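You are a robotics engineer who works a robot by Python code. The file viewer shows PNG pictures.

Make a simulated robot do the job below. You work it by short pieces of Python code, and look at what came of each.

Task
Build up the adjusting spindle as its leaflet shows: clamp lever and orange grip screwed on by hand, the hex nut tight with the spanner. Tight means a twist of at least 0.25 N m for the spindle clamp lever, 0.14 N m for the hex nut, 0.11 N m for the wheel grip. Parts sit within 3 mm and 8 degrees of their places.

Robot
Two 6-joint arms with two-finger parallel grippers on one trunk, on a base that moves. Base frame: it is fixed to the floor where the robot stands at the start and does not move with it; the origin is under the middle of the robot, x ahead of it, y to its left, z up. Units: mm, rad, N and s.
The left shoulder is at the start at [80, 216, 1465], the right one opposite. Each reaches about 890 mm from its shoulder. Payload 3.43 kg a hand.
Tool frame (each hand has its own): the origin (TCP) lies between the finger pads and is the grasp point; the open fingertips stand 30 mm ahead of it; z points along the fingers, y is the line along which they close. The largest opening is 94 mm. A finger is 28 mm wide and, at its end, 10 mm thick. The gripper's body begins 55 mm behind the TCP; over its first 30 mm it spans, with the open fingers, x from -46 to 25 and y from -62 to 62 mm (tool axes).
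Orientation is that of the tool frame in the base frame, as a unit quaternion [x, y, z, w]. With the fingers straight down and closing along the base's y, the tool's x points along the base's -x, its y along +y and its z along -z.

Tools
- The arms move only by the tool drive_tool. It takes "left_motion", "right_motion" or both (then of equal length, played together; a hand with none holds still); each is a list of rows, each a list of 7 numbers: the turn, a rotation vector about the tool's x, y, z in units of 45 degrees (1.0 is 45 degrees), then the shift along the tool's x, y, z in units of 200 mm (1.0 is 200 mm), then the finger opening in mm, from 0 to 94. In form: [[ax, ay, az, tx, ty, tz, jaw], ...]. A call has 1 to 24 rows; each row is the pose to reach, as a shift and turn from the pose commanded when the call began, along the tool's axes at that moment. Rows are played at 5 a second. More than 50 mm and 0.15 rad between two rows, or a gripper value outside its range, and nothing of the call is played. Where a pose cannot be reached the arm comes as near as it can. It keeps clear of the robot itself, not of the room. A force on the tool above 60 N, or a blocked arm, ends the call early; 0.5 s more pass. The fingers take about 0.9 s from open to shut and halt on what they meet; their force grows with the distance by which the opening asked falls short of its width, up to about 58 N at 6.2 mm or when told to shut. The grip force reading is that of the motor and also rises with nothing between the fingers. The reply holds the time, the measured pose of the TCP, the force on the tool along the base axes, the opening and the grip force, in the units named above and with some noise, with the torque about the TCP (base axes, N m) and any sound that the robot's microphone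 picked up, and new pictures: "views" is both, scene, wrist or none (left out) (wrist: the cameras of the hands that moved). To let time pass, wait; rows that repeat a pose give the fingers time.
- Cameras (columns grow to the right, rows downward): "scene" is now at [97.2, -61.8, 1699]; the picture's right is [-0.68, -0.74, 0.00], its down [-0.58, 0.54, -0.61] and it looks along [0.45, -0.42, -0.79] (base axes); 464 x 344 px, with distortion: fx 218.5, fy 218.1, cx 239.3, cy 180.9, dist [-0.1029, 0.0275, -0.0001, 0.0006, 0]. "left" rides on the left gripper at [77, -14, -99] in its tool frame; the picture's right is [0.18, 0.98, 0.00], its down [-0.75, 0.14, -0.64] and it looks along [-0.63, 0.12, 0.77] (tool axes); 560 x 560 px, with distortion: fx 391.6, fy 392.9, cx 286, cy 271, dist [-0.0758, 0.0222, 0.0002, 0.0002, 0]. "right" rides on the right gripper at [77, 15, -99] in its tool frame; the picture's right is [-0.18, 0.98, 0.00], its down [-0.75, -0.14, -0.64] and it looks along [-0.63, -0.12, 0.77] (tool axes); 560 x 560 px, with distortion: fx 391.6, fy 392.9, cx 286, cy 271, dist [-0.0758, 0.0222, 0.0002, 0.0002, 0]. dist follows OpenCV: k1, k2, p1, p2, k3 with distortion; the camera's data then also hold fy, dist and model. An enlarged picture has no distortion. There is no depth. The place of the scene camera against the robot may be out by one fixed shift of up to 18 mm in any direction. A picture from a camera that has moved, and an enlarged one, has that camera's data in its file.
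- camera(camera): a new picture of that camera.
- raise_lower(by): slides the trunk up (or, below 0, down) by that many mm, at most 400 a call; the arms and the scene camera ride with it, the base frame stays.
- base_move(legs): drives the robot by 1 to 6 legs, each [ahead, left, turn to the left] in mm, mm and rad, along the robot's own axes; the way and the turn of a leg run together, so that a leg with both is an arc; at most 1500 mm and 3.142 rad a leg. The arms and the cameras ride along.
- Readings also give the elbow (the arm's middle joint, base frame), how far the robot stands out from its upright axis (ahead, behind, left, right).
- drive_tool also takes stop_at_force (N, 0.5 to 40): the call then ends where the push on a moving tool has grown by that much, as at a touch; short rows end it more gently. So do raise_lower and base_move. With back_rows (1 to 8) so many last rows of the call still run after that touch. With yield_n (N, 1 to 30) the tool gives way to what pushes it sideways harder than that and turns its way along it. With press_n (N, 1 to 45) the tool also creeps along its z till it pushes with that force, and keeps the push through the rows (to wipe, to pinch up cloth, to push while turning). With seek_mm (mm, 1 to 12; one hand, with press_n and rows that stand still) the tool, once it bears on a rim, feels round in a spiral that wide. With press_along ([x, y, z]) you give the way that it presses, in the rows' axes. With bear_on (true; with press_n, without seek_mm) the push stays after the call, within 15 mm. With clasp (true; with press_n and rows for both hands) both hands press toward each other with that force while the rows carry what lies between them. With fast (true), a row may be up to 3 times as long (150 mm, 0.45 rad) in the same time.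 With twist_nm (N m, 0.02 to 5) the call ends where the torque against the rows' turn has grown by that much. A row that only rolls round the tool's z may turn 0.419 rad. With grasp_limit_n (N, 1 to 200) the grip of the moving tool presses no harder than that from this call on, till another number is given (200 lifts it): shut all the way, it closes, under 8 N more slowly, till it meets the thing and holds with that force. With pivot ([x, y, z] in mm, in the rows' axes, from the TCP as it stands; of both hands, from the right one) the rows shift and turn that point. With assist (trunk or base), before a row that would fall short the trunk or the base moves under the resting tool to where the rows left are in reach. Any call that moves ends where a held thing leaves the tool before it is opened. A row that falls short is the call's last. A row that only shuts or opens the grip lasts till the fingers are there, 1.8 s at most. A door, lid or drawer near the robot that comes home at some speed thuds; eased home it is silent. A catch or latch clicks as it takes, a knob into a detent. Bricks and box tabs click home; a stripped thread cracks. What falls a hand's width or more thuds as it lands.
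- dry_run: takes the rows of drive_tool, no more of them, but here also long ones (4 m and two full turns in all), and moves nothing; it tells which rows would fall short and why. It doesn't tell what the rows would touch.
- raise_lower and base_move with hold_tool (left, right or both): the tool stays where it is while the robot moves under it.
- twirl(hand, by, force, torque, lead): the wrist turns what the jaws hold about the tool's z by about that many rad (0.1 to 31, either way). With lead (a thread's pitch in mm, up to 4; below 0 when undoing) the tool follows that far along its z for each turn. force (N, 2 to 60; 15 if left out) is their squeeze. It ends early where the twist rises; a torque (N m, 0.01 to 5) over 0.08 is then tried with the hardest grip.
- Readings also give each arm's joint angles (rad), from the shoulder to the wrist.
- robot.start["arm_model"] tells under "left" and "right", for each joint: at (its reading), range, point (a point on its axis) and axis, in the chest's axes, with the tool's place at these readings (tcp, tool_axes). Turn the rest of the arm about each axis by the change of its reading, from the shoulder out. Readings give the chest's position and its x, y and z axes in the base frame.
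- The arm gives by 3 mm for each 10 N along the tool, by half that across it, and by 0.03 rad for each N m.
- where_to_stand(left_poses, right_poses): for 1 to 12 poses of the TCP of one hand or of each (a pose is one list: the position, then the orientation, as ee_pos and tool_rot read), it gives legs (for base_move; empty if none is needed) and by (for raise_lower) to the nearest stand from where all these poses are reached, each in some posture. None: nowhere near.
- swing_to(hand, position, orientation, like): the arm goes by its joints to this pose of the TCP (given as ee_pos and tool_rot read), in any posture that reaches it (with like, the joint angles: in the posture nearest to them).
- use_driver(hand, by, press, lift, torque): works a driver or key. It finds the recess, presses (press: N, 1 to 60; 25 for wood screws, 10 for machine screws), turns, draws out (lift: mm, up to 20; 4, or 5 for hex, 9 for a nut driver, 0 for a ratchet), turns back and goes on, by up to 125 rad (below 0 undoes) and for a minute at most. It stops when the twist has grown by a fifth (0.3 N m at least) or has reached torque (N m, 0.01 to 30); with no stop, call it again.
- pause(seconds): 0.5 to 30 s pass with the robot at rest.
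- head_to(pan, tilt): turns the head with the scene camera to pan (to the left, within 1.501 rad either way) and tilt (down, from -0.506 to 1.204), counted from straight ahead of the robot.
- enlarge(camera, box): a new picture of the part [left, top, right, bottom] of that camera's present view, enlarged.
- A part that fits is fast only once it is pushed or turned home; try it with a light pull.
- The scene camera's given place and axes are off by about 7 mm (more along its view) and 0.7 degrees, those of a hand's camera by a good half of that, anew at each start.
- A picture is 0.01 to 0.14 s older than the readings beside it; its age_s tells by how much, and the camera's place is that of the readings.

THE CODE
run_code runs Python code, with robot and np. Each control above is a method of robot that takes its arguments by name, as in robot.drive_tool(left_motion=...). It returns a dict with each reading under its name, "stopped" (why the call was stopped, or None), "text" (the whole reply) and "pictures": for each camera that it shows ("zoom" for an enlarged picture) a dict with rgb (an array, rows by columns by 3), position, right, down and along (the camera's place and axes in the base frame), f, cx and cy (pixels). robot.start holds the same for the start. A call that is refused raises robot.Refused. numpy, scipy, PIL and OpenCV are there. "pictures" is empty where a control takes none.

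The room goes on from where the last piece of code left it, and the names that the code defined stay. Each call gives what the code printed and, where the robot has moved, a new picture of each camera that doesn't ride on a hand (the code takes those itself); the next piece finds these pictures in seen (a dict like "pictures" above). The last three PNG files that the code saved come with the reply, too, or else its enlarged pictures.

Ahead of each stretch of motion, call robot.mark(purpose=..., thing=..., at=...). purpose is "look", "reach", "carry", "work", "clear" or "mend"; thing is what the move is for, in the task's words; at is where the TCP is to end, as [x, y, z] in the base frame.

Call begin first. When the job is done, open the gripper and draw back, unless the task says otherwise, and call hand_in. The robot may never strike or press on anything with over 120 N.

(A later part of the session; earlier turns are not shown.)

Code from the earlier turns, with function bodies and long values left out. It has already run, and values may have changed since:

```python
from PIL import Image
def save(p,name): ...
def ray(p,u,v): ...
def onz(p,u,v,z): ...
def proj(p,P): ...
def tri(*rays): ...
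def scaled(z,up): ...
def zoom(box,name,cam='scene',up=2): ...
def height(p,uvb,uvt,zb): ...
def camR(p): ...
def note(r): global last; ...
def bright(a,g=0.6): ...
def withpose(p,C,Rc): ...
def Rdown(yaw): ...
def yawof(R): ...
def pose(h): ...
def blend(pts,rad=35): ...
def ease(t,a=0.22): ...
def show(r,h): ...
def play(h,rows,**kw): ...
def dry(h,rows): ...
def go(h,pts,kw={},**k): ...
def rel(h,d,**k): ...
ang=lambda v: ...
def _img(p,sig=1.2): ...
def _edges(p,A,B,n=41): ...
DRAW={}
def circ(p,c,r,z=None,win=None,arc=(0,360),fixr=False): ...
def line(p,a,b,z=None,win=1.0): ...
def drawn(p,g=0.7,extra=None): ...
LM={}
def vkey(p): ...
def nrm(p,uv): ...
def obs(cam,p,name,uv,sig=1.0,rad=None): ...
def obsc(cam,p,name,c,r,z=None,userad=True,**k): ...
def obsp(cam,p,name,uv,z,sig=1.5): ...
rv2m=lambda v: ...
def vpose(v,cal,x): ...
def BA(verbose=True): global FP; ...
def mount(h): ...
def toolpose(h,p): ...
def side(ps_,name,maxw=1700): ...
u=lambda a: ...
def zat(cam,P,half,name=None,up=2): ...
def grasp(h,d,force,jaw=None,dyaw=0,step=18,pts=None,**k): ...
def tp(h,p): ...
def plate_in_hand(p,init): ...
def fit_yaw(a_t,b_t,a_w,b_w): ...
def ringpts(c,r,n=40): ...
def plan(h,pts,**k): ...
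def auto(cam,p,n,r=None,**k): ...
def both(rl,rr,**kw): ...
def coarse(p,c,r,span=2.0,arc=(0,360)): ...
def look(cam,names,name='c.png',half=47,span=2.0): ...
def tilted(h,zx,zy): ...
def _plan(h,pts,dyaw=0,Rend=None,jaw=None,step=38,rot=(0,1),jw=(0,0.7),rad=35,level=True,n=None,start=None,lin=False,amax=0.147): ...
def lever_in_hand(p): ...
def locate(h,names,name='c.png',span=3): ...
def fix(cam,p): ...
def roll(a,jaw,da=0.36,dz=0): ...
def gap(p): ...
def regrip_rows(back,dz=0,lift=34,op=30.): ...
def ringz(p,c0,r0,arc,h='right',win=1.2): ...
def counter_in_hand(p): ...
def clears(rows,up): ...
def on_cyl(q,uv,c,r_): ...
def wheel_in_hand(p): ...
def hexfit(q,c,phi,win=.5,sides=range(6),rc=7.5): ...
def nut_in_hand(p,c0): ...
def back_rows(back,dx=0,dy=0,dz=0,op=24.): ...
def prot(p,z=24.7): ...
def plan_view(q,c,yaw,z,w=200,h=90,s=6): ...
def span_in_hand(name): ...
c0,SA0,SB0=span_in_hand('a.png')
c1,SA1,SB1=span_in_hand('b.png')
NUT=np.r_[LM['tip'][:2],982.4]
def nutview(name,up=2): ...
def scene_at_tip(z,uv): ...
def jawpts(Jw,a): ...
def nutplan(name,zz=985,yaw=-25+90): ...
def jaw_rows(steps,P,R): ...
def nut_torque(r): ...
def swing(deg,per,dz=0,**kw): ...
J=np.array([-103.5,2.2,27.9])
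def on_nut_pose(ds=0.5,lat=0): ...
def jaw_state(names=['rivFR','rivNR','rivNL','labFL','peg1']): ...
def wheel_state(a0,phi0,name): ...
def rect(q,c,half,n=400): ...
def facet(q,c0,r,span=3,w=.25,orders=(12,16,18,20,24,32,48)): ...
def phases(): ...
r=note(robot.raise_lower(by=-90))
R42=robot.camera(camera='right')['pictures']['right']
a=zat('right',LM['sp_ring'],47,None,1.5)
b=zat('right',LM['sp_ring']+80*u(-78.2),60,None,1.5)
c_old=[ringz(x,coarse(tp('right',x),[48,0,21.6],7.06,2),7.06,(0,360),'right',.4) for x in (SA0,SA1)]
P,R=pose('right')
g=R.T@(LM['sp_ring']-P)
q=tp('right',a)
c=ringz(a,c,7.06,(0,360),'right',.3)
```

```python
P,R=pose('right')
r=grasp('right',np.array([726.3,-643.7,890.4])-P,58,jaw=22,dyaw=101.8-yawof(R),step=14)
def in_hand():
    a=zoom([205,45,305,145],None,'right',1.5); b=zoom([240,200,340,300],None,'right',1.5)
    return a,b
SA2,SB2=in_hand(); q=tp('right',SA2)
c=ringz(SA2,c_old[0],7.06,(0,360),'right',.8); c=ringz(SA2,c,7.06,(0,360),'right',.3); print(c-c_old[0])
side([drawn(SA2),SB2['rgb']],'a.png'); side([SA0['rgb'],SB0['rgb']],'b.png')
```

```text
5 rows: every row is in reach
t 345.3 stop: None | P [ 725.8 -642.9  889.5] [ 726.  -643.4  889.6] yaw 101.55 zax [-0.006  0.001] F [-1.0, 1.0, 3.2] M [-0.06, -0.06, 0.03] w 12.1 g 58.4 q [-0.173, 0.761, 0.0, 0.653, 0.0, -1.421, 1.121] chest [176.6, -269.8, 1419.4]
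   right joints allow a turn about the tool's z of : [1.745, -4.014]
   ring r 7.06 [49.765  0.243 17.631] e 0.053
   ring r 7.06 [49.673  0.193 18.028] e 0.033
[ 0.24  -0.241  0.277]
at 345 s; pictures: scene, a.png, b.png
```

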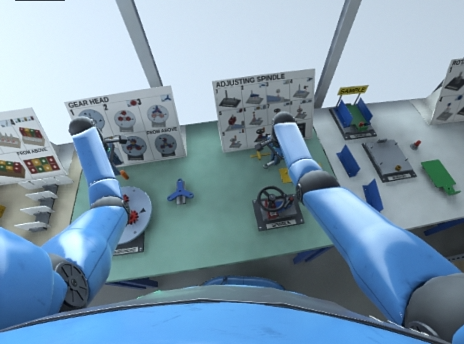

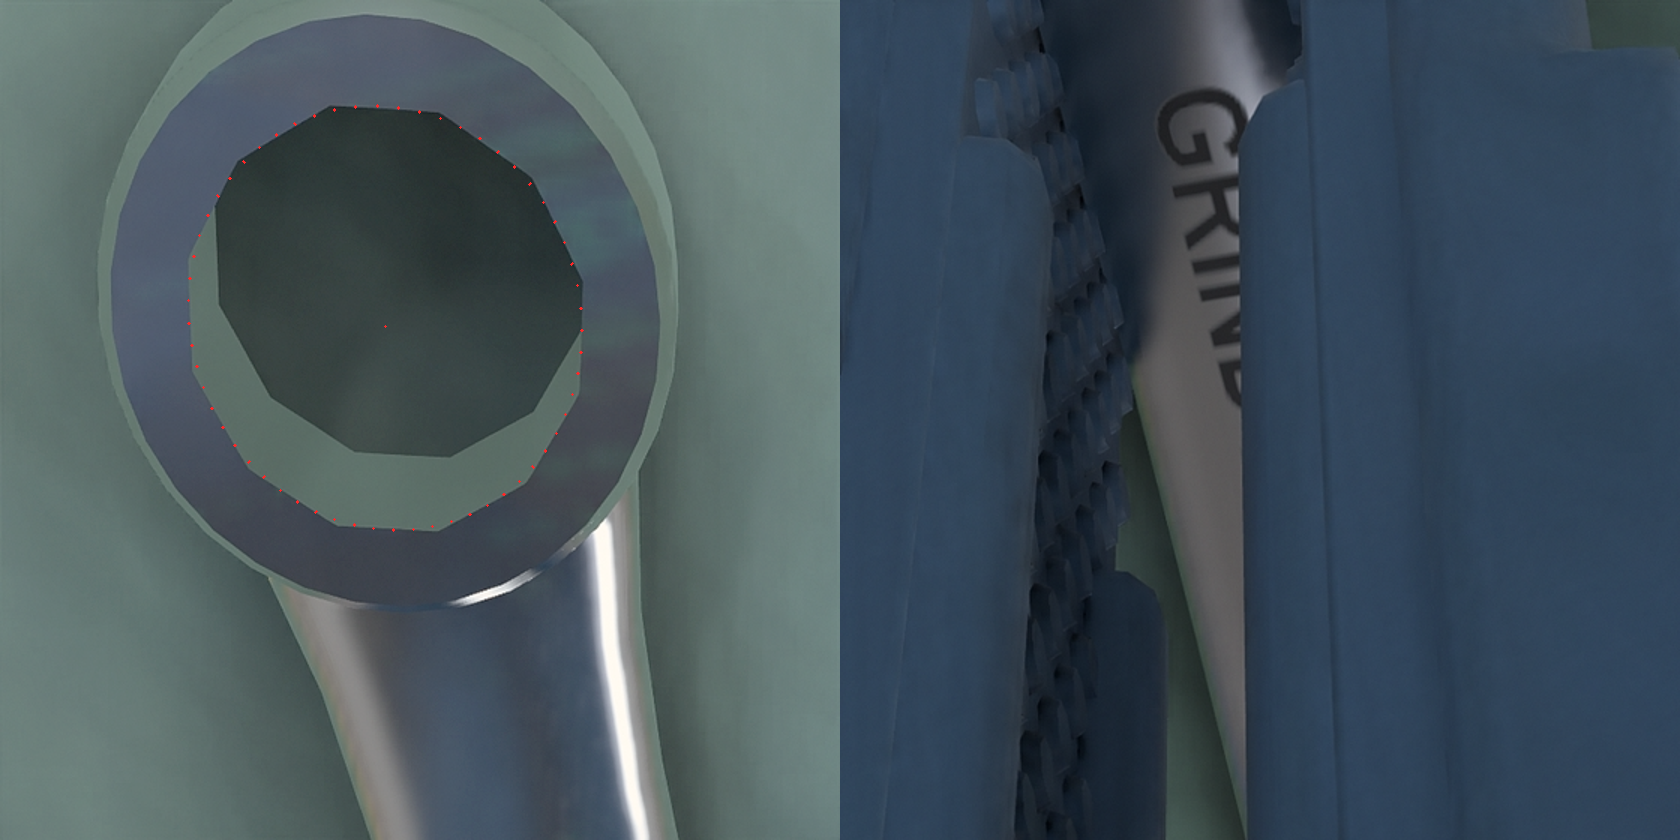

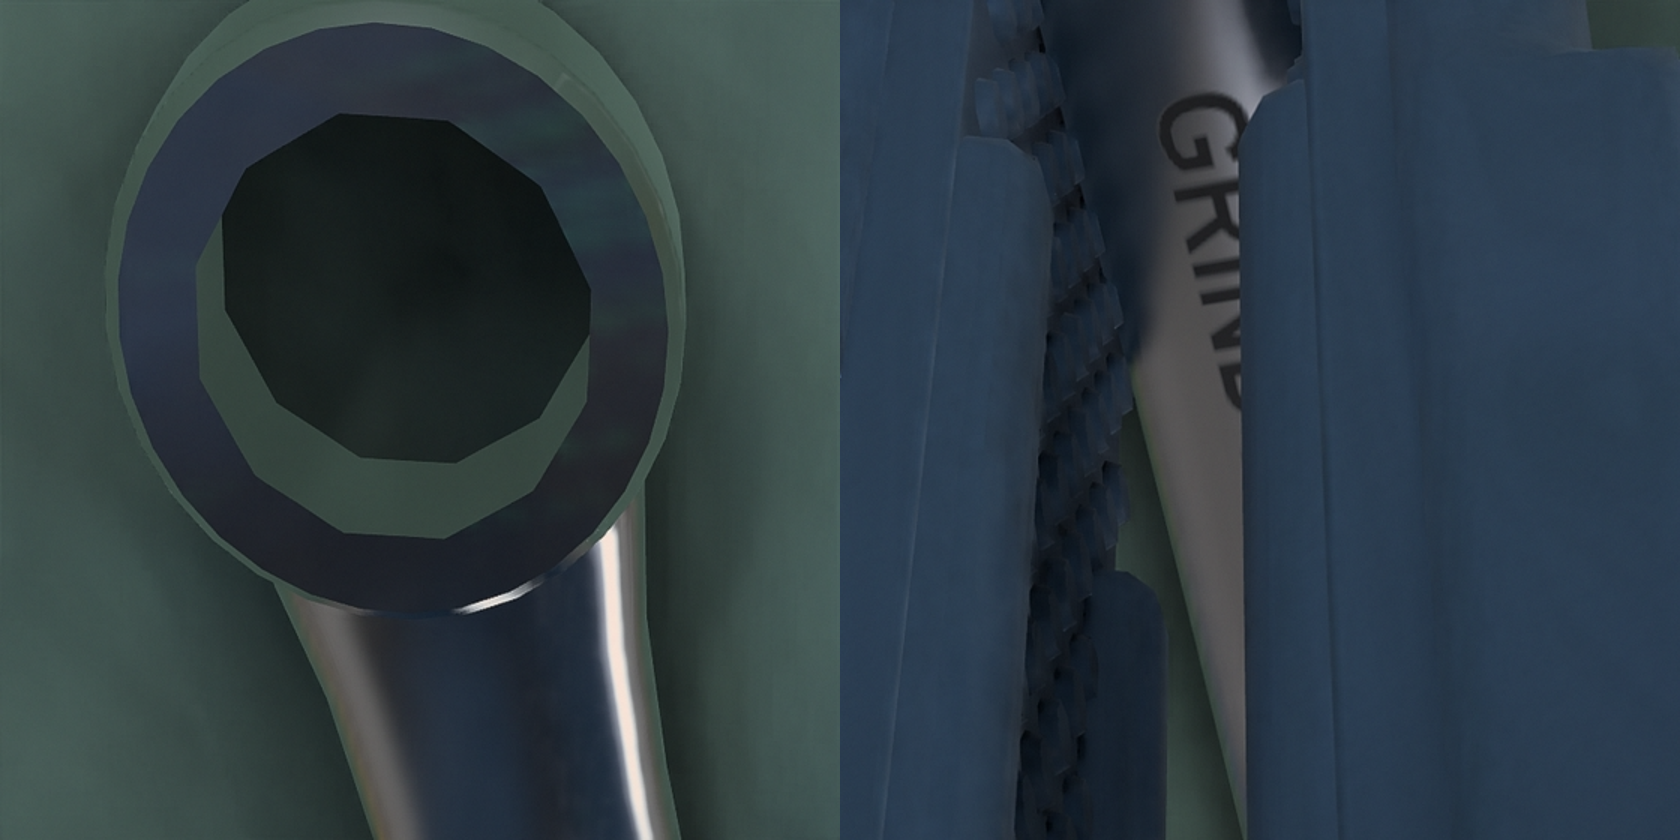

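```python
Y=35.66+45
Jn=NUT-20*u(Y-165); T=Jn-Rdown(Y)@J; T[2]=1010.5
robot.mark(purpose='mend',thing='hex nut',at=[float(x) for x in NUT-Rdown(Y)@J])
r=note(robot.raise_lower(by=90)); show(r,'right')
go('right',[np.array([700,-590,1025.]),np.array([605,-400,1026.]),T],dyaw=Y-yawof(pose('right')[1]),step=36)
SA3,SB3=in_hand(); c=ringz(SA3,c_old[0],7.06,(0,360),'right',.8); c=ringz(SA3,c,7.06,(0,360),'right',.3); print(c-c_old[1])
p=robot.camera(camera='right')['pictures']['right']; Image.fromarray(p['rgb']).save('b.png')
P,R=jaw_state(['rivFL','rivNL','labFL','labNL']); nutview('a.png')
```

```text
t 347.0 stop: None | P [ 725.7 -644.1  978.9] [ 725.1 -644.2  978.5] yaw 101.64 zax [-0.008  0.003] F [0.2, -0.3, -0.8] M [0.03, 0.02, 0.01] w 12.1 g 57.5 q [-0.171, 0.756, 0.0, 0.656, 0.002, -1.422, 1.119] chest [177.3, -269.8, 1507.6]
13 rows: every row is in reach
t 350.0 stop: None | P [ 544.4 -399.4 1012. ] [ 544.4 -399.7 1012. ] yaw 80.84 zax [-0.002  0.003] F [-0.1, -0.5, -0.6] M [0.01, 0.01, -0.02] w 12.1 g 57.9 q [-0.675, 0.129, 0.0, 1.758, 0.005, -1.888, 1.986] chest [177.3, -269.4, 1507.6]
   right joints allow a turn about the tool's z of : [0.873, -4.887]
   ring r 7.06 [49.778  0.348 17.608] e 0.050
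   ring r 7.06 [49.704  0.307 17.964] e 0.034
[ 0.248 -0.131  0.296]
   rivFL r 4.43 e 0.029 moved [3.4 0.5]
   rivNL r 4.31 e 0.020 moved [-2.9  4.4]
   labFL moved [ 0. -0.]
   labNL moved [-0.  0.]
located [ 544.44 -400.04 1011.87] yaw 80.85 [-0.002  0.002] res [0.9 1.6 0.3 0.3]
jaw [ 530.087 -502.501  983.758] along 20.112274537696987 offset 1.3214960197967403 pivot [-123.272    6.132   29.209]
at 350 s; pictures: scene, b.png, c.png, a.png
```

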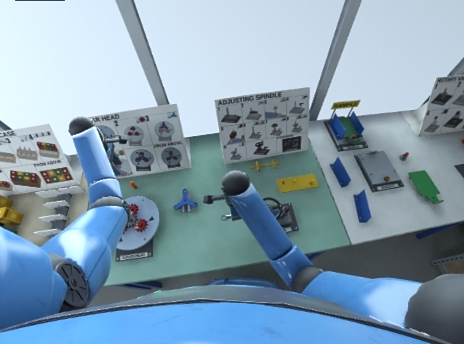

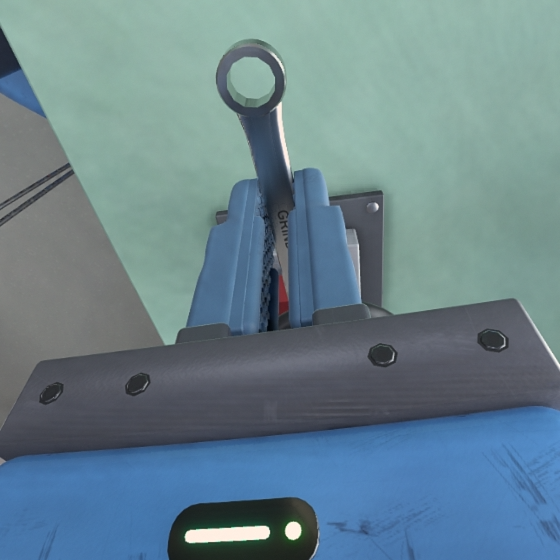

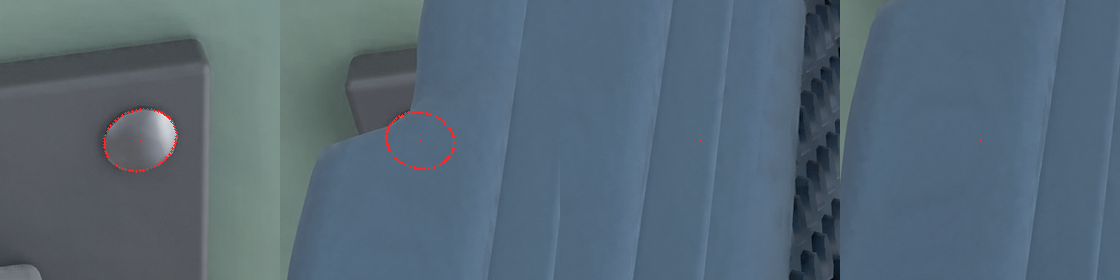

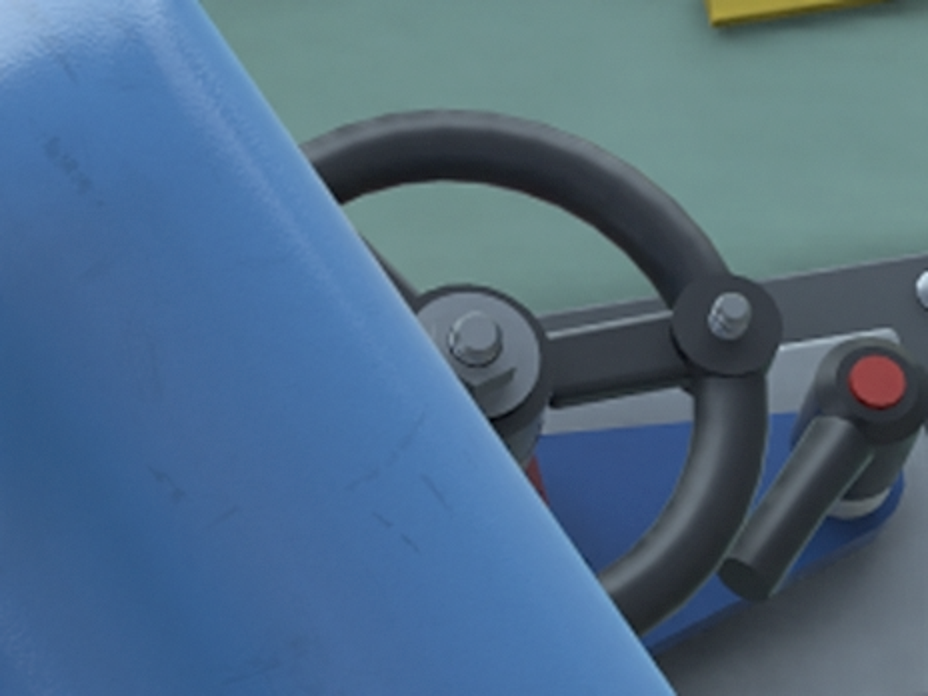

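```python
J=np.array([-103.25,2.45,27.9]); PIV=[-103.0,2.35,27.0]
P,R=jaw_state(['rivFL'])
dz=1009.7-P[2]
rows=jaw_rows([(0,17,.4,dz*.7),(0,14.5,0,dz),(0,13,0,dz)],P,R)
r=play('right',rows,stop_at_force=4)
P,R=jaw_state(['rivFL']); nutview('a.png')
```

```text
rivFL r 4.43 e 0.031 moved [2.8 0.3]
located [ 544.21 -399.82 1012.03] yaw 80.84 [-0.002  0.002] res [0.2]
jaw [ 530.122 -502.076  983.912] along 20.532143108759517 offset 1.3965798090440658 pivot [-123.447    6.419   29.36 ]
t 351.1 stop: None | P [ 543.5 -407.5 1010.1] [ 543.5 -407.1 1009.7] yaw 80.85 zax [-0.002  0.003] F [0.8, 0.5, -0.9] M [0.06, -0.03, 0.02] w 12.1 g 58.1 q [-0.658, 0.119, 0.0, 1.763, 0.005, -1.883, 1.969] chest [177.2, -269.5, 1507.6]
   right joints allow a turn about the tool's z of : [1.047, -4.887]
   rivFL r 4.42 e 0.030 moved [ 3.8 -6.4]
located [ 543.   -407.09 1009.55] yaw 80.87 [-0.003  0.002] res [0.4]
jaw [ 528.944 -509.358  981.456] along 13.407857755048665 offset -0.5090480386271243 pivot [-116.068    6.409   26.921]
at 351 s; pictures: scene, c.png, a.png
```

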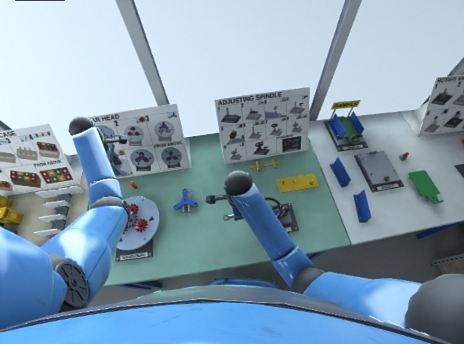

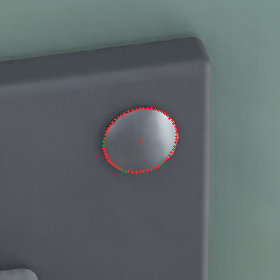

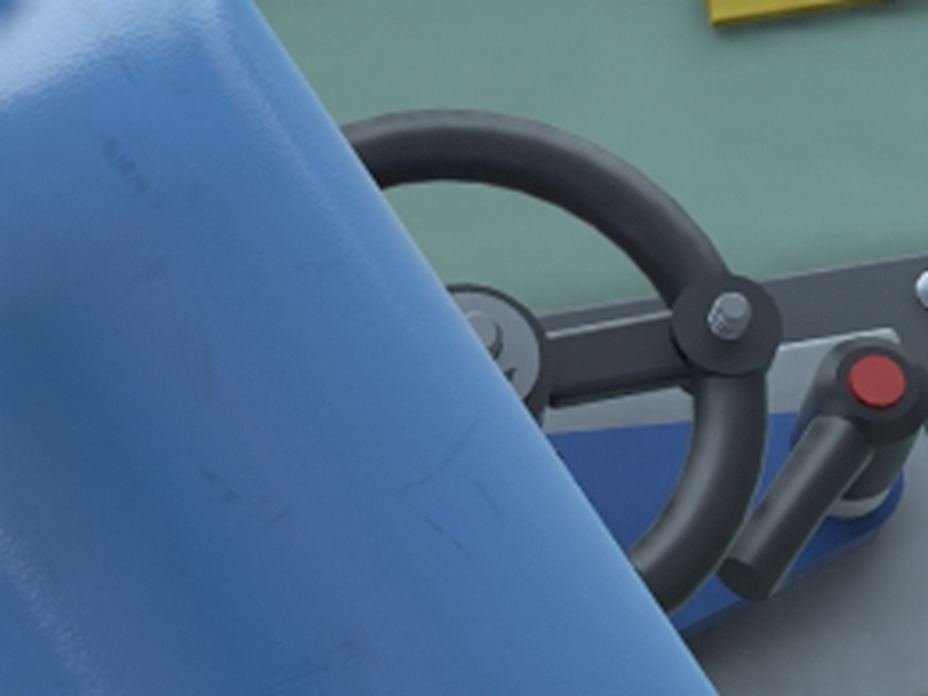

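```python
S_before=nutview(None)
rows=jaw_rows([(0,ds,-.15,0) for ds in (11,8,5,2.5,.4)],P,R)
r=play('right',rows,stop_at_force=5)
P,R=jaw_state(['rivFL']); nut_torque(r)
```

```text
t 352.5 stop: None | P [ 545.8 -420.9 1009.7] [ 545.2 -421.3 1009.7] yaw 80.83 zax [-0.005  0.005] F [0.4, -0.4, -1.3] M [0.04, -0.04, 0.02] w 12.1 g 57.9 q [-0.623, 0.117, 0.0, 1.766, 0.005, -1.885, 1.936] chest [177.2, -269.6, 1507.6]
   right joints allow a turn about the tool's z of : [1.047, -4.887]
   rivFL r 4.43 e 0.020 moved [-4.   5.2]
located [ 545.11 -421.29 1009.58] yaw 80.84 [-0.005  0.005] res [0.3]
jaw [ 530.945 -523.473  981.238] along -0.8376446904015504 offset 0.03991288220214259 pivot [-102.446    2.188   26.743]
torque about nut -0.026
at 353 s; pictures: scene, c.png
```

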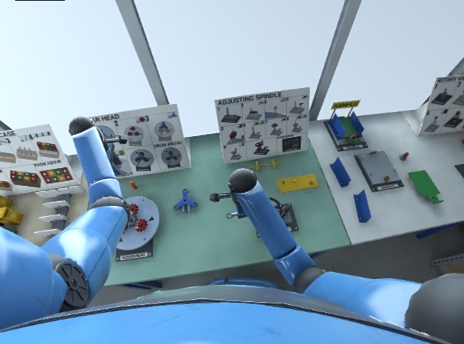

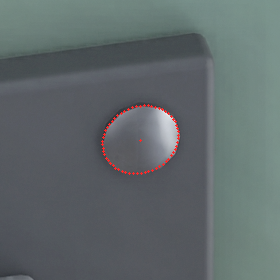

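```python
robot.mark(purpose='work',thing='hex nut',at=[float(x) for x in NUT-Rdown(63)@J])
PIV=[-102.8,2.3,27.0]
r=swing(18,2,twist_nm=0.35)
P,R=jaw_state(['rivFL'])
S_after=nutview(None); side([bright(S_before['rgb'],.8)[:,200:],bright(S_after['rgb'],.8)[:,200:]],'a.png')
SA4,SB4=in_hand(); c=ringz(SA4,coarse(tp('right',SA4),c_old[0],7.06,2),7.06,(0,360),'right',.5); print(c)
```

```text
every row is in reach
t 354.0 stop: stopped in row 5 (right hand): the torque grew by the amount asked; the commanded pose is now the measured one | P [ 558.5 -422.7 1009.7] [ 558.5 -423.3 1009.8] yaw 73.31 zax [-0.006  0.007] F [0.2, 0.6, -0.6] M [0.04, 0.01, -0.03] w 12.1 g 57.5 q [-0.609, 0.152, 0.0, 1.723, 0.009, -1.88, 2.053] chest [177.1, -269.7, 1507.6]
   right joints allow a turn about the tool's z of : [0.873, -5.061]
   stopped in row 5 (right hand) : the torque grew by the amount asked; the commanded pose is now the measured one
torque about nut -0.033
   rivFL r 4.43 e 0.029 moved [4.8 3.8]
located [ 558.34 -423.45 1009.86] yaw 73.29 [-0.005  0.008] res [0.3]
jaw [ 530.838 -522.833  981.357] along -0.18905375861726717 offset 0.023350496016624048 pivot [-103.068    2.371   26.859]
   ring r 7.06 [49.729  0.295 17.783] e 0.043
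[49.729  0.295 17.783]
at 354 s; pictures: scene, c.png, a.png
```

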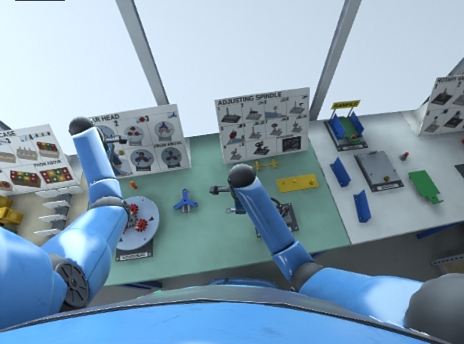

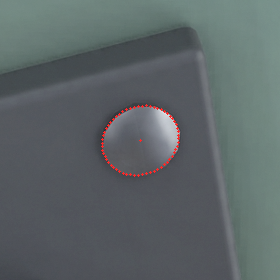

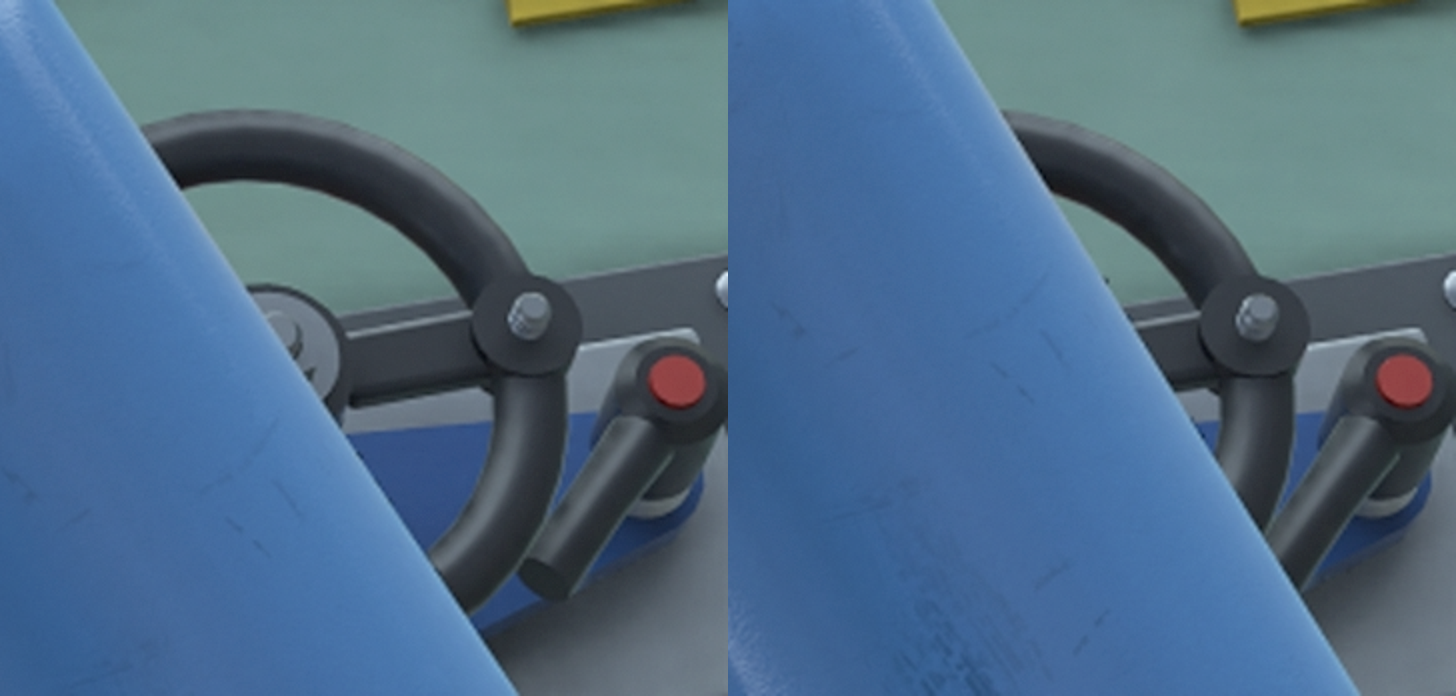

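```python
r=swing(9,1.8,twist_nm=0.7)
P,R=jaw_state(['rivFL'])
S_after=nutview(None); side([bright(S_before['rgb'],.8)[:,200:],bright(S_after['rgb'],.8)[:,200:]],'a.png')
SA4,SB4=in_hand(); c=ringz(SA4,coarse(tp('right',SA4),c_old[0],7.06,2),7.06,(0,360),'right',.5); print(c)
```

```text
every row is in reach
t 355.3 stop: None | P [ 573.6 -428.6 1010.2] [ 573.7 -428.5 1010.1] yaw 64.75 zax [-0.008  0.005] F [-0.8, 1.0, 0.9] M [-0.06, -0.02, 0.19] w 12.1 g 58.5 q [-0.592, 0.19, 0.0, 1.672, 0.007, -1.868, 2.183] chest [176.0, -271.2, 1508.0]
   right joints allow a turn about the tool's z of : [0.698, -5.061]
torque about nut 0.307
   rivFL r 4.45 e 0.027 moved [ 8.3 -2.4]
located [ 572.97 -428.21 1010.04] yaw 64.81 [-0.008  0.005] res [0.4]
jaw [ 531.023 -522.544  981.982] along 0.1337634758455063 offset 0.18163572705058598 pivot [-103.426    2.305   27.483]
   ring r 7.06 [49.724  0.237 17.786] e 0.049
[49.724  0.237 17.786]
at 355 s; pictures: scene, c.png, a.png
```

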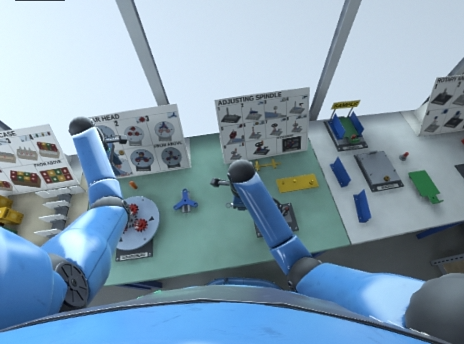

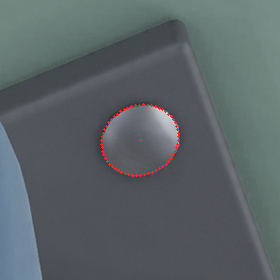

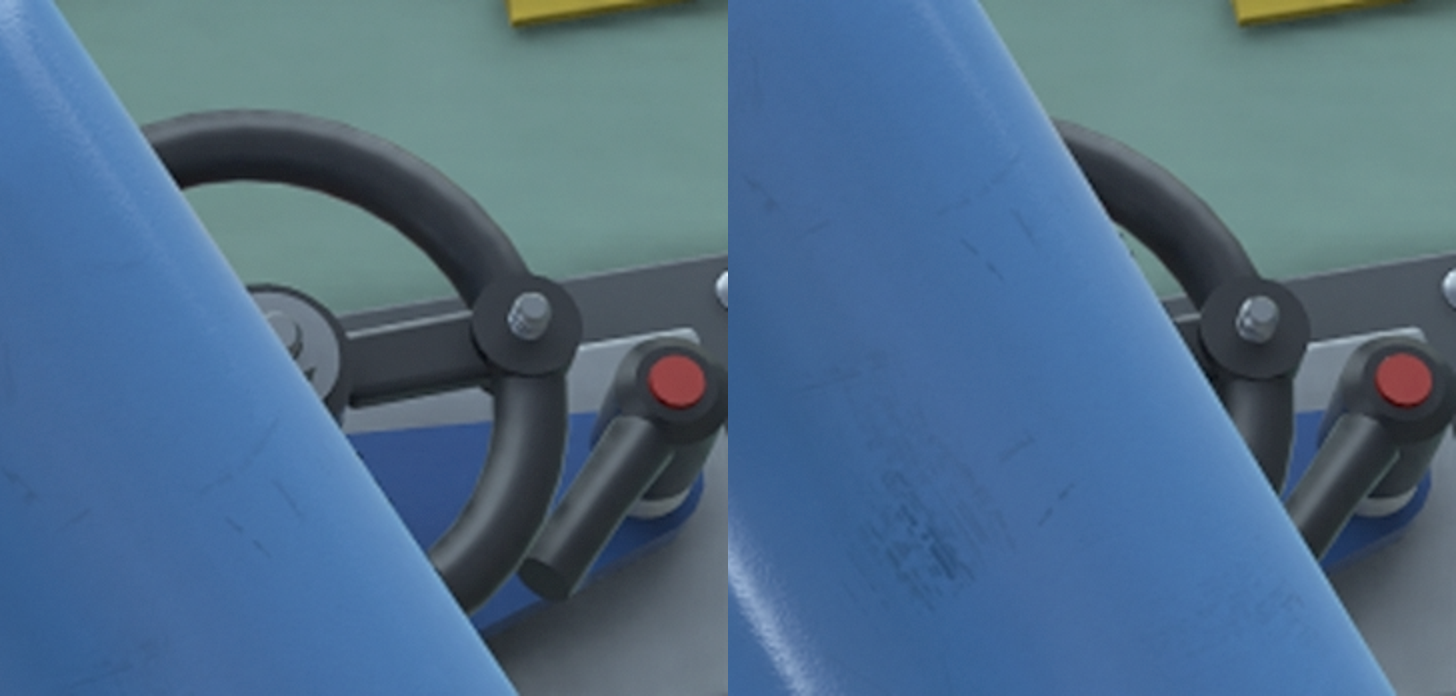

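```python
PIV=[-103.2,2.3,27.0]
r=swing(6,1.5,twist_nm=0.35)
P,R=jaw_state(['rivFL'])
S_after=nutview(None); side([bright(S_before['rgb'],.8)[:,200:],bright(S_after['rgb'],.8)[:,200:]],'a.png')
SA4,SB4=in_hand(); c=ringz(SA4,coarse(tp('right',SA4),c_old[0],7.06,2),7.06,(0,360),'right',.5); print(c)
```

```text
every row is in reach
t 356.4 stop: None | P [ 582.8 -432.4 1010.3] [ 582.9 -433.1 1010.5] yaw 58.79 zax [-0.006  0.009] F [-1.2, 3.1, -1.0] M [-0.01, -0.13, 0.07] w 12.1 g 57.9 q [-0.574, 0.211, 0.0, 1.644, 0.01, -1.859, 2.271] chest [176.2, -270.8, 1508.0]
   right joints allow a turn about the tool's z of : [0.698, -5.236]
torque about nut 0.337
   rivFL r 4.44 e 0.027 moved [7.5 4. ]
located [ 582.61 -433.06 1010.57] yaw 58.75 [-0.007  0.008] res [0.4]
jaw [ 530.945 -522.37   982.303] along 0.29730253060225464 offset 0.04369966572232193 pivot [-103.548    2.484   27.802]
   ring r 7.06 [49.72   0.219 17.804] e 0.047
[49.72   0.219 17.804]
at 356 s; pictures: scene, c.png, a.png
```

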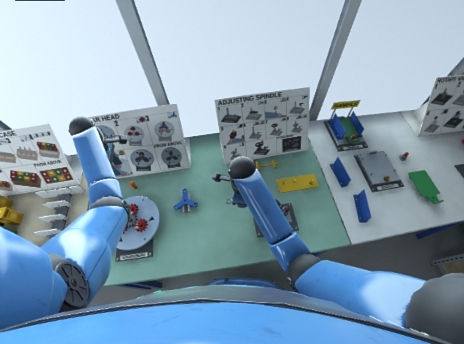

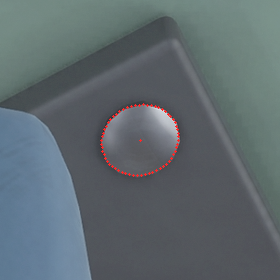

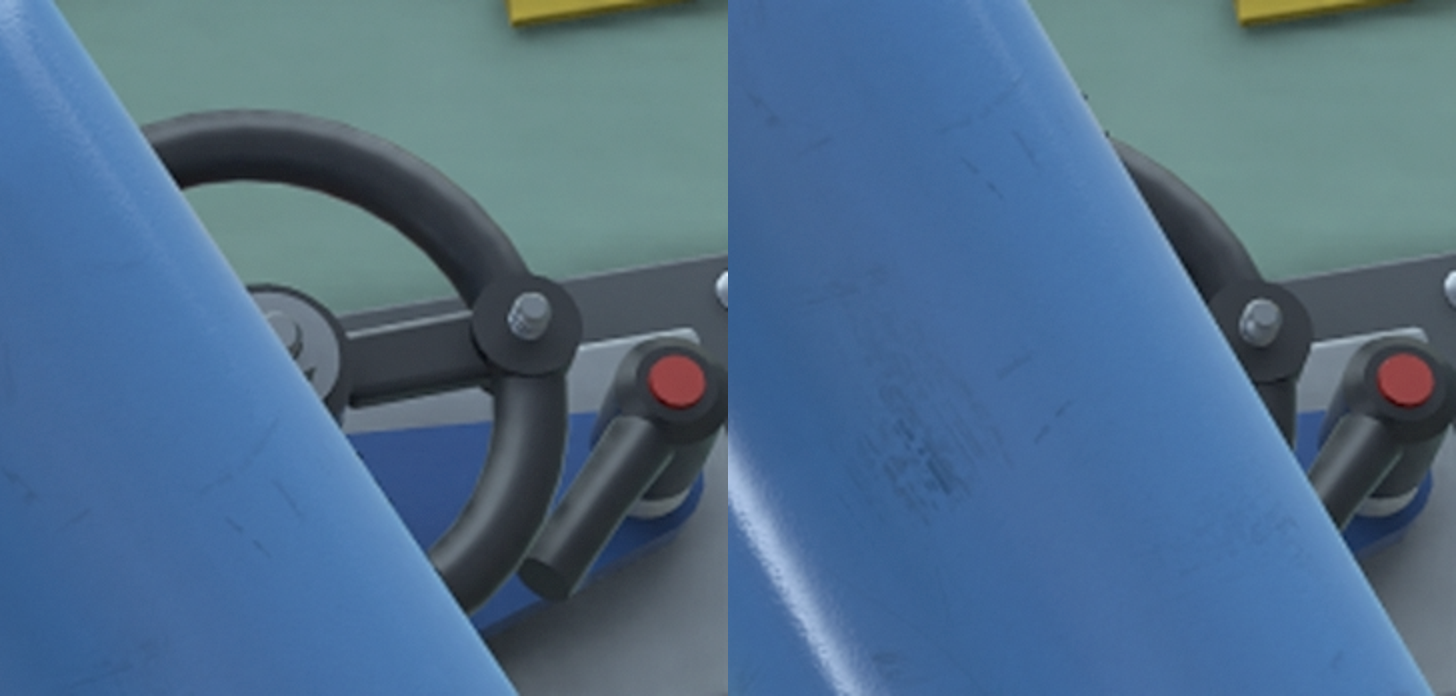

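```python
robot.mark(purpose='carry',thing='spanner',at=[726.2,-643.6,890.])
rows=jaw_rows([(2.5,.3,0,0),(4.3,.5,0,0),(4.3,1.5,0,5),(4.3,2,0,14)],P,R)
r=play('right',rows,stop_at_force=8)
assert r['stopped'] is None
go('right',[np.array([600,-462,1030.]),np.array([680,-577,1022.]),np.array([726.2,-643.6,1000.])],dyaw=101.7-yawof(pose('right')[1]),step=36)
r=note(robot.raise_lower(by=-90)); show(r,'right'); show(r,'left')
pR=robot.camera(camera='right')['pictures']['right']; pL=robot.camera(camera='left')['pictures']['left']; side([pR['rgb'],pL['rgb']],'b.png')
L22a=zat('left',LM['grip']-[0,0,20],75,'a.png',2)
```

```text
t 357.9 stop: None | P [ 577.2 -428.7 1023.6] [ 577.5 -429.3 1023.9] yaw 62.55 zax [-0.006  0.002] F [-0.8, 0.5, -1.3] M [0.0, -0.02, -0.01] w 12.1 g 57.8 q [-0.59, 0.208, 0.0, 1.695, 0.005, -1.908, 2.218] chest [176.4, -271.3, 1508.0]
   right joints allow a turn about the tool's z of : [0.698, -5.061]
10 rows: every row is in reach
t 360.3 stop: None | P [ 727.4 -640.8  999.7] [ 727.4 -641.8  999.6] yaw 101.70 zax [-0.006  0.008] F [0.2, 0.3, 0.0] M [0.02, -0.02, -0.01] w 12.1 g 57.7 q [-0.175, 0.738, 0.0, 0.757, 0.007, -1.504, 1.119] chest [176.6, -270.4, 1507.1]
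   right joints allow a turn about the tool's z of : [1.745, -4.014]
t 361.9 stop: None | P [ 725.4 -641.4  908.7] [ 725.9 -641.8  908.8] yaw 102.11 zax [-0.006  0.008] F [0.2, -0.2, -0.8] M [0.02, 0.04, 0.03] w 12.1 g 58.3 q [-0.173, 0.731, 0.0, 0.771, 0.007, -1.51, 1.11] chest [178.0, -270.6, 1419.4]
t 361.9 stop: None | P [884.3 -16.5 964.8] [884.4 -16.6 965.6] yaw -101.40 zax [-0.001  0.004] F [-0.2, 0.0, 0.9] M [-0.01, 0.02, -0.01] w 40.5 g 0.1 q [0.581, 0.604, 0.0, 1.178, -0.003, -1.782, 1.213] chest [178.0, -270.6, 1419.4]
at 362 s; pictures: scene, b.png, a.png
```

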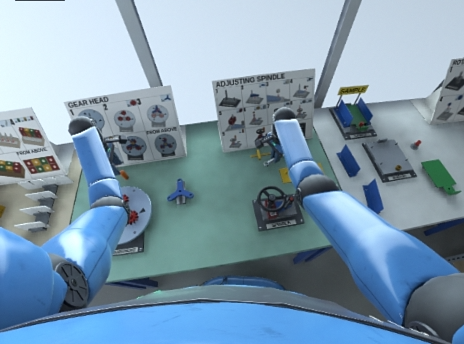

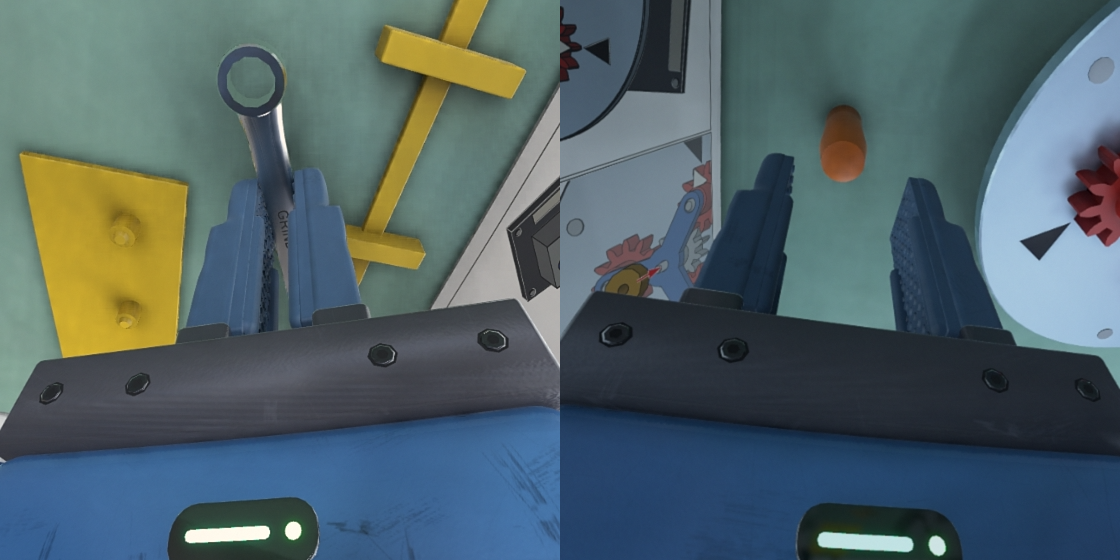

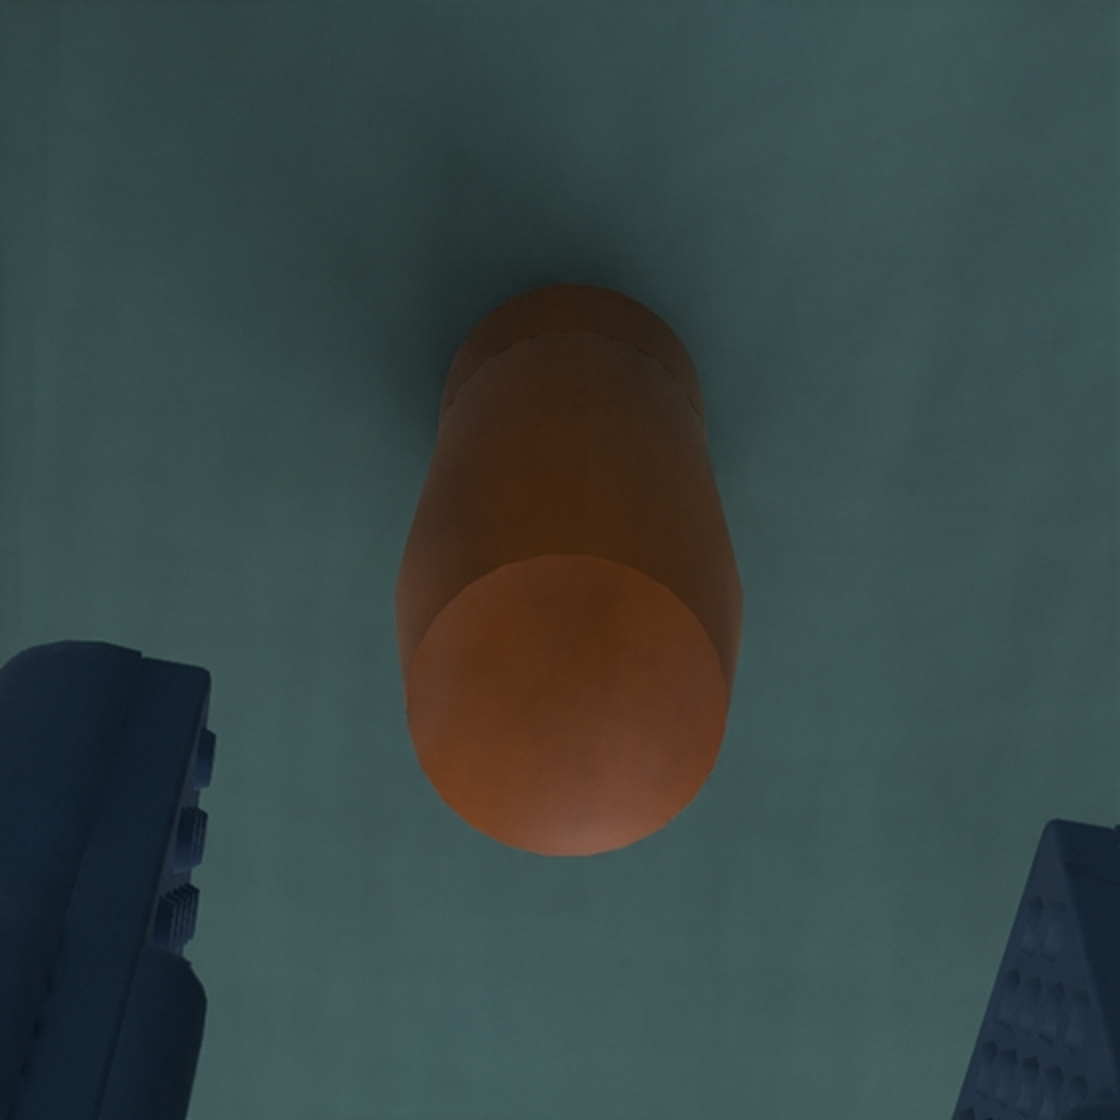

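```python
q=fix('left',L22a); DRAW.pop(id(L22a['rgb']),None)
ct,rt,e=circ(q,onz(q,570,706,907.6),9.5,win=.5); print(ct,rt,e)
cb,rb,e=circ(q,np.r_[ct[:2],859.5],9.3,win=.8,arc=(-170,-30)); print(cb,rb,e)
P,R=toolpose('left',L22a); print(P,R[:,2],'offset',ct-P,cb-P)
for px in ((396,600),(742,600),(437,440),(707,440),(412,520),(728,520),(404,680),(734,680)):
    d=onz(q,*px,880.)-q['position']; d/=np.linalg.norm(d); t=(ct-q['position'])[:2]@d[:2]/(d[:2]@d[:2]); X=q['position']+t*d; print(px,'z %.1f r %.2f'%(X[2],np.linalg.norm((X-ct)[:2])))
side([drawn(q)],'a.png')
```

```text
[885.757 -18.563 907.6  ] 9.540399614086898 0.023937818593529947
[885.755 -18.597 859.5  ] 9.550918294288572 0.022761521615153768
[884.469 -16.753 966.456] [-0.001  0.003 -1.   ] offset [  1.288  -1.811 -58.856] [   1.286   -1.844 -106.956]
(396, 600) z 895.9 r 10.90
(742, 600) z 894.6 r 11.01
(437, 440) z 867.4 r 9.55
(707, 440) z 866.0 r 9.60
(412, 520) z 882.7 r 10.55
(728, 520) z 881.3 r 10.58
(404, 680) z 906.8 r 9.80
(734, 680) z 905.8 r 10.09
at 362 s; pictures: a.png
```

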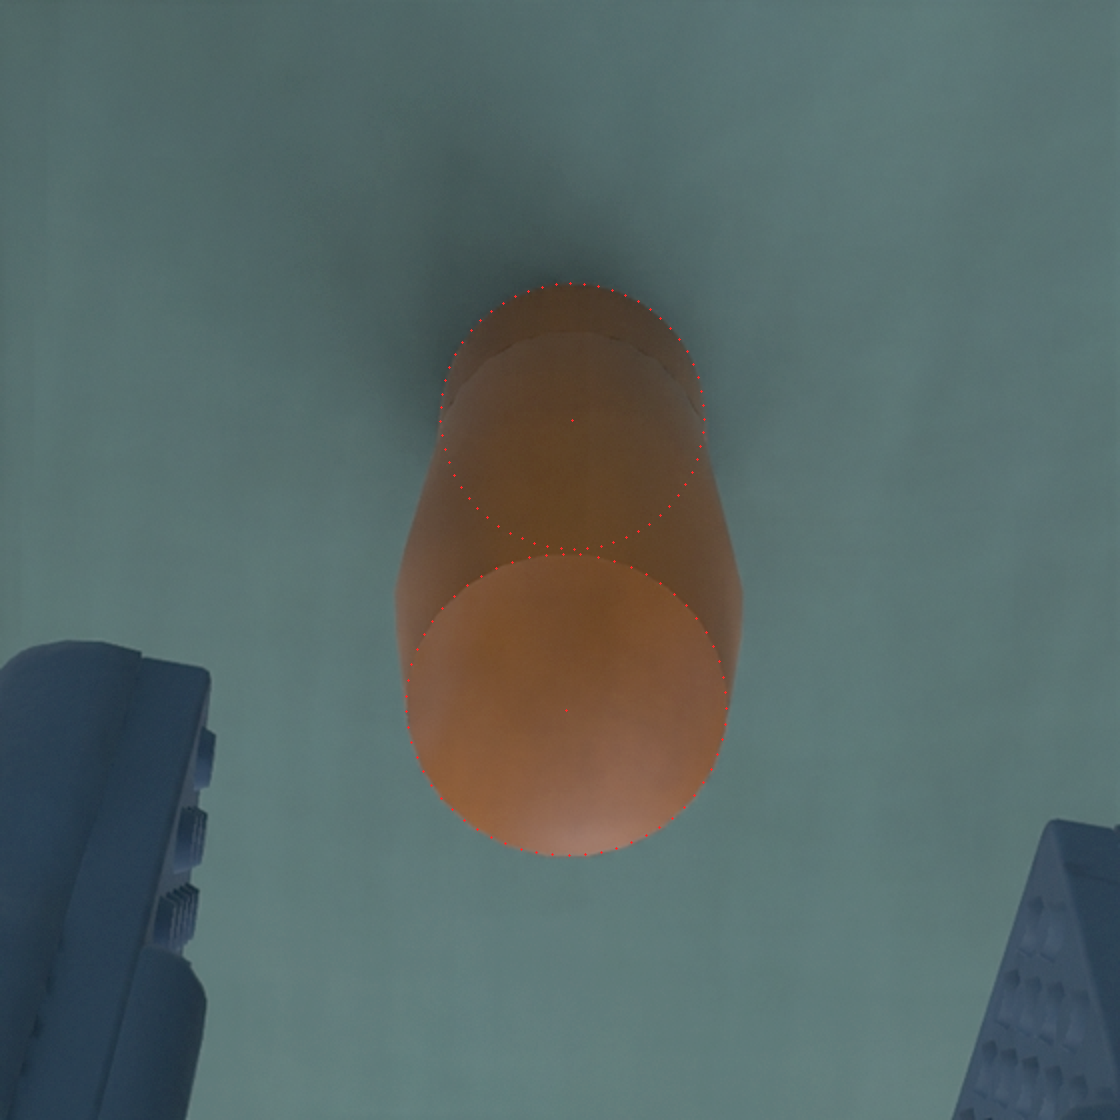

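```python
offL=ct-P
r=go('right',[np.array([726.0,-643.2,897.]),np.array([726.0,-643.3,889.7])],step=6,rad=4,dyaw=101.7-yawof(pose('right')[1]),kw=dict(stop_at_force=5))
robot.mark(purpose='clear',thing='spanner',at=[726.,-643.,915.])
r=play('right',[[0,0,0,0,0,0,24.],[0,0,0,0,0,-8/200,24.],[0,0,0,0,0,-25/200,24.]])
robot.mark(purpose='reach',thing='orange grip',at=[885.8,-18.6,908.])
rel('left',[[offL[0],offL[1],-22],[offL[0],offL[1],-58.4]],jaw=32,step=18,rad=8)
pR=robot.camera(camera='right')['pictures']['right']; pL=robot.camera(camera='left')['pictures']['left']; side([pR['rgb'],pL['rgb']],'b.png')
def grip_view(name='a.png'):
    return zoom([185,160,385,360],name,'left',2)
L23a=grip_view()
```

```text
5 rows: every row is in reach
t 363.4 stop: None | P [ 727.4 -643.   890.5] [ 726.7 -643.3  890.7] yaw 101.75 zax [-0.004  0.004] F [0.5, 0.0, 1.6] M [-0.16, -0.06, 0.05] w 12.1 g 57.9 q [-0.173, 0.757, 0.0, 0.66, 0.002, -1.424, 1.117] chest [177.7, -270.3, 1419.4]
   right joints allow a turn about the tool's z of : [1.745, -4.014]
t 364.9 stop: None | P [ 726.7 -642.5  915.5] [ 726.6 -642.9  915.9] yaw 101.73 zax [-0.003  0.002] F [-0.2, -0.8, 1.0] M [0.0, 0.02, -0.01] w 23.8 g 0.0 q [-0.175, 0.724, 0.0, 0.805, 0.002, -1.534, 1.119] chest [177.5, -270.3, 1419.4]
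   right joints allow a turn about the tool's z of : [1.745, -4.014]
5 rows: every row is in reach
t 366.4 stop: None | P [885.4 -19.4 906.2] [885.3 -19.3 906.6] yaw -101.40 zax [-0.003  0.004] F [-0.2, 0.7, 0.8] M [0.01, 0.02, 0.0] w 32.6 g 0.0 q [0.579, 0.607, 0.0, 0.986, -0.003, -1.595, 1.216] chest [178.1, -270.6, 1419.4]
   left joints allow a turn about the tool's z of : [4.189, -1.745]
at 366 s; pictures: scene, b.png, a.png
```

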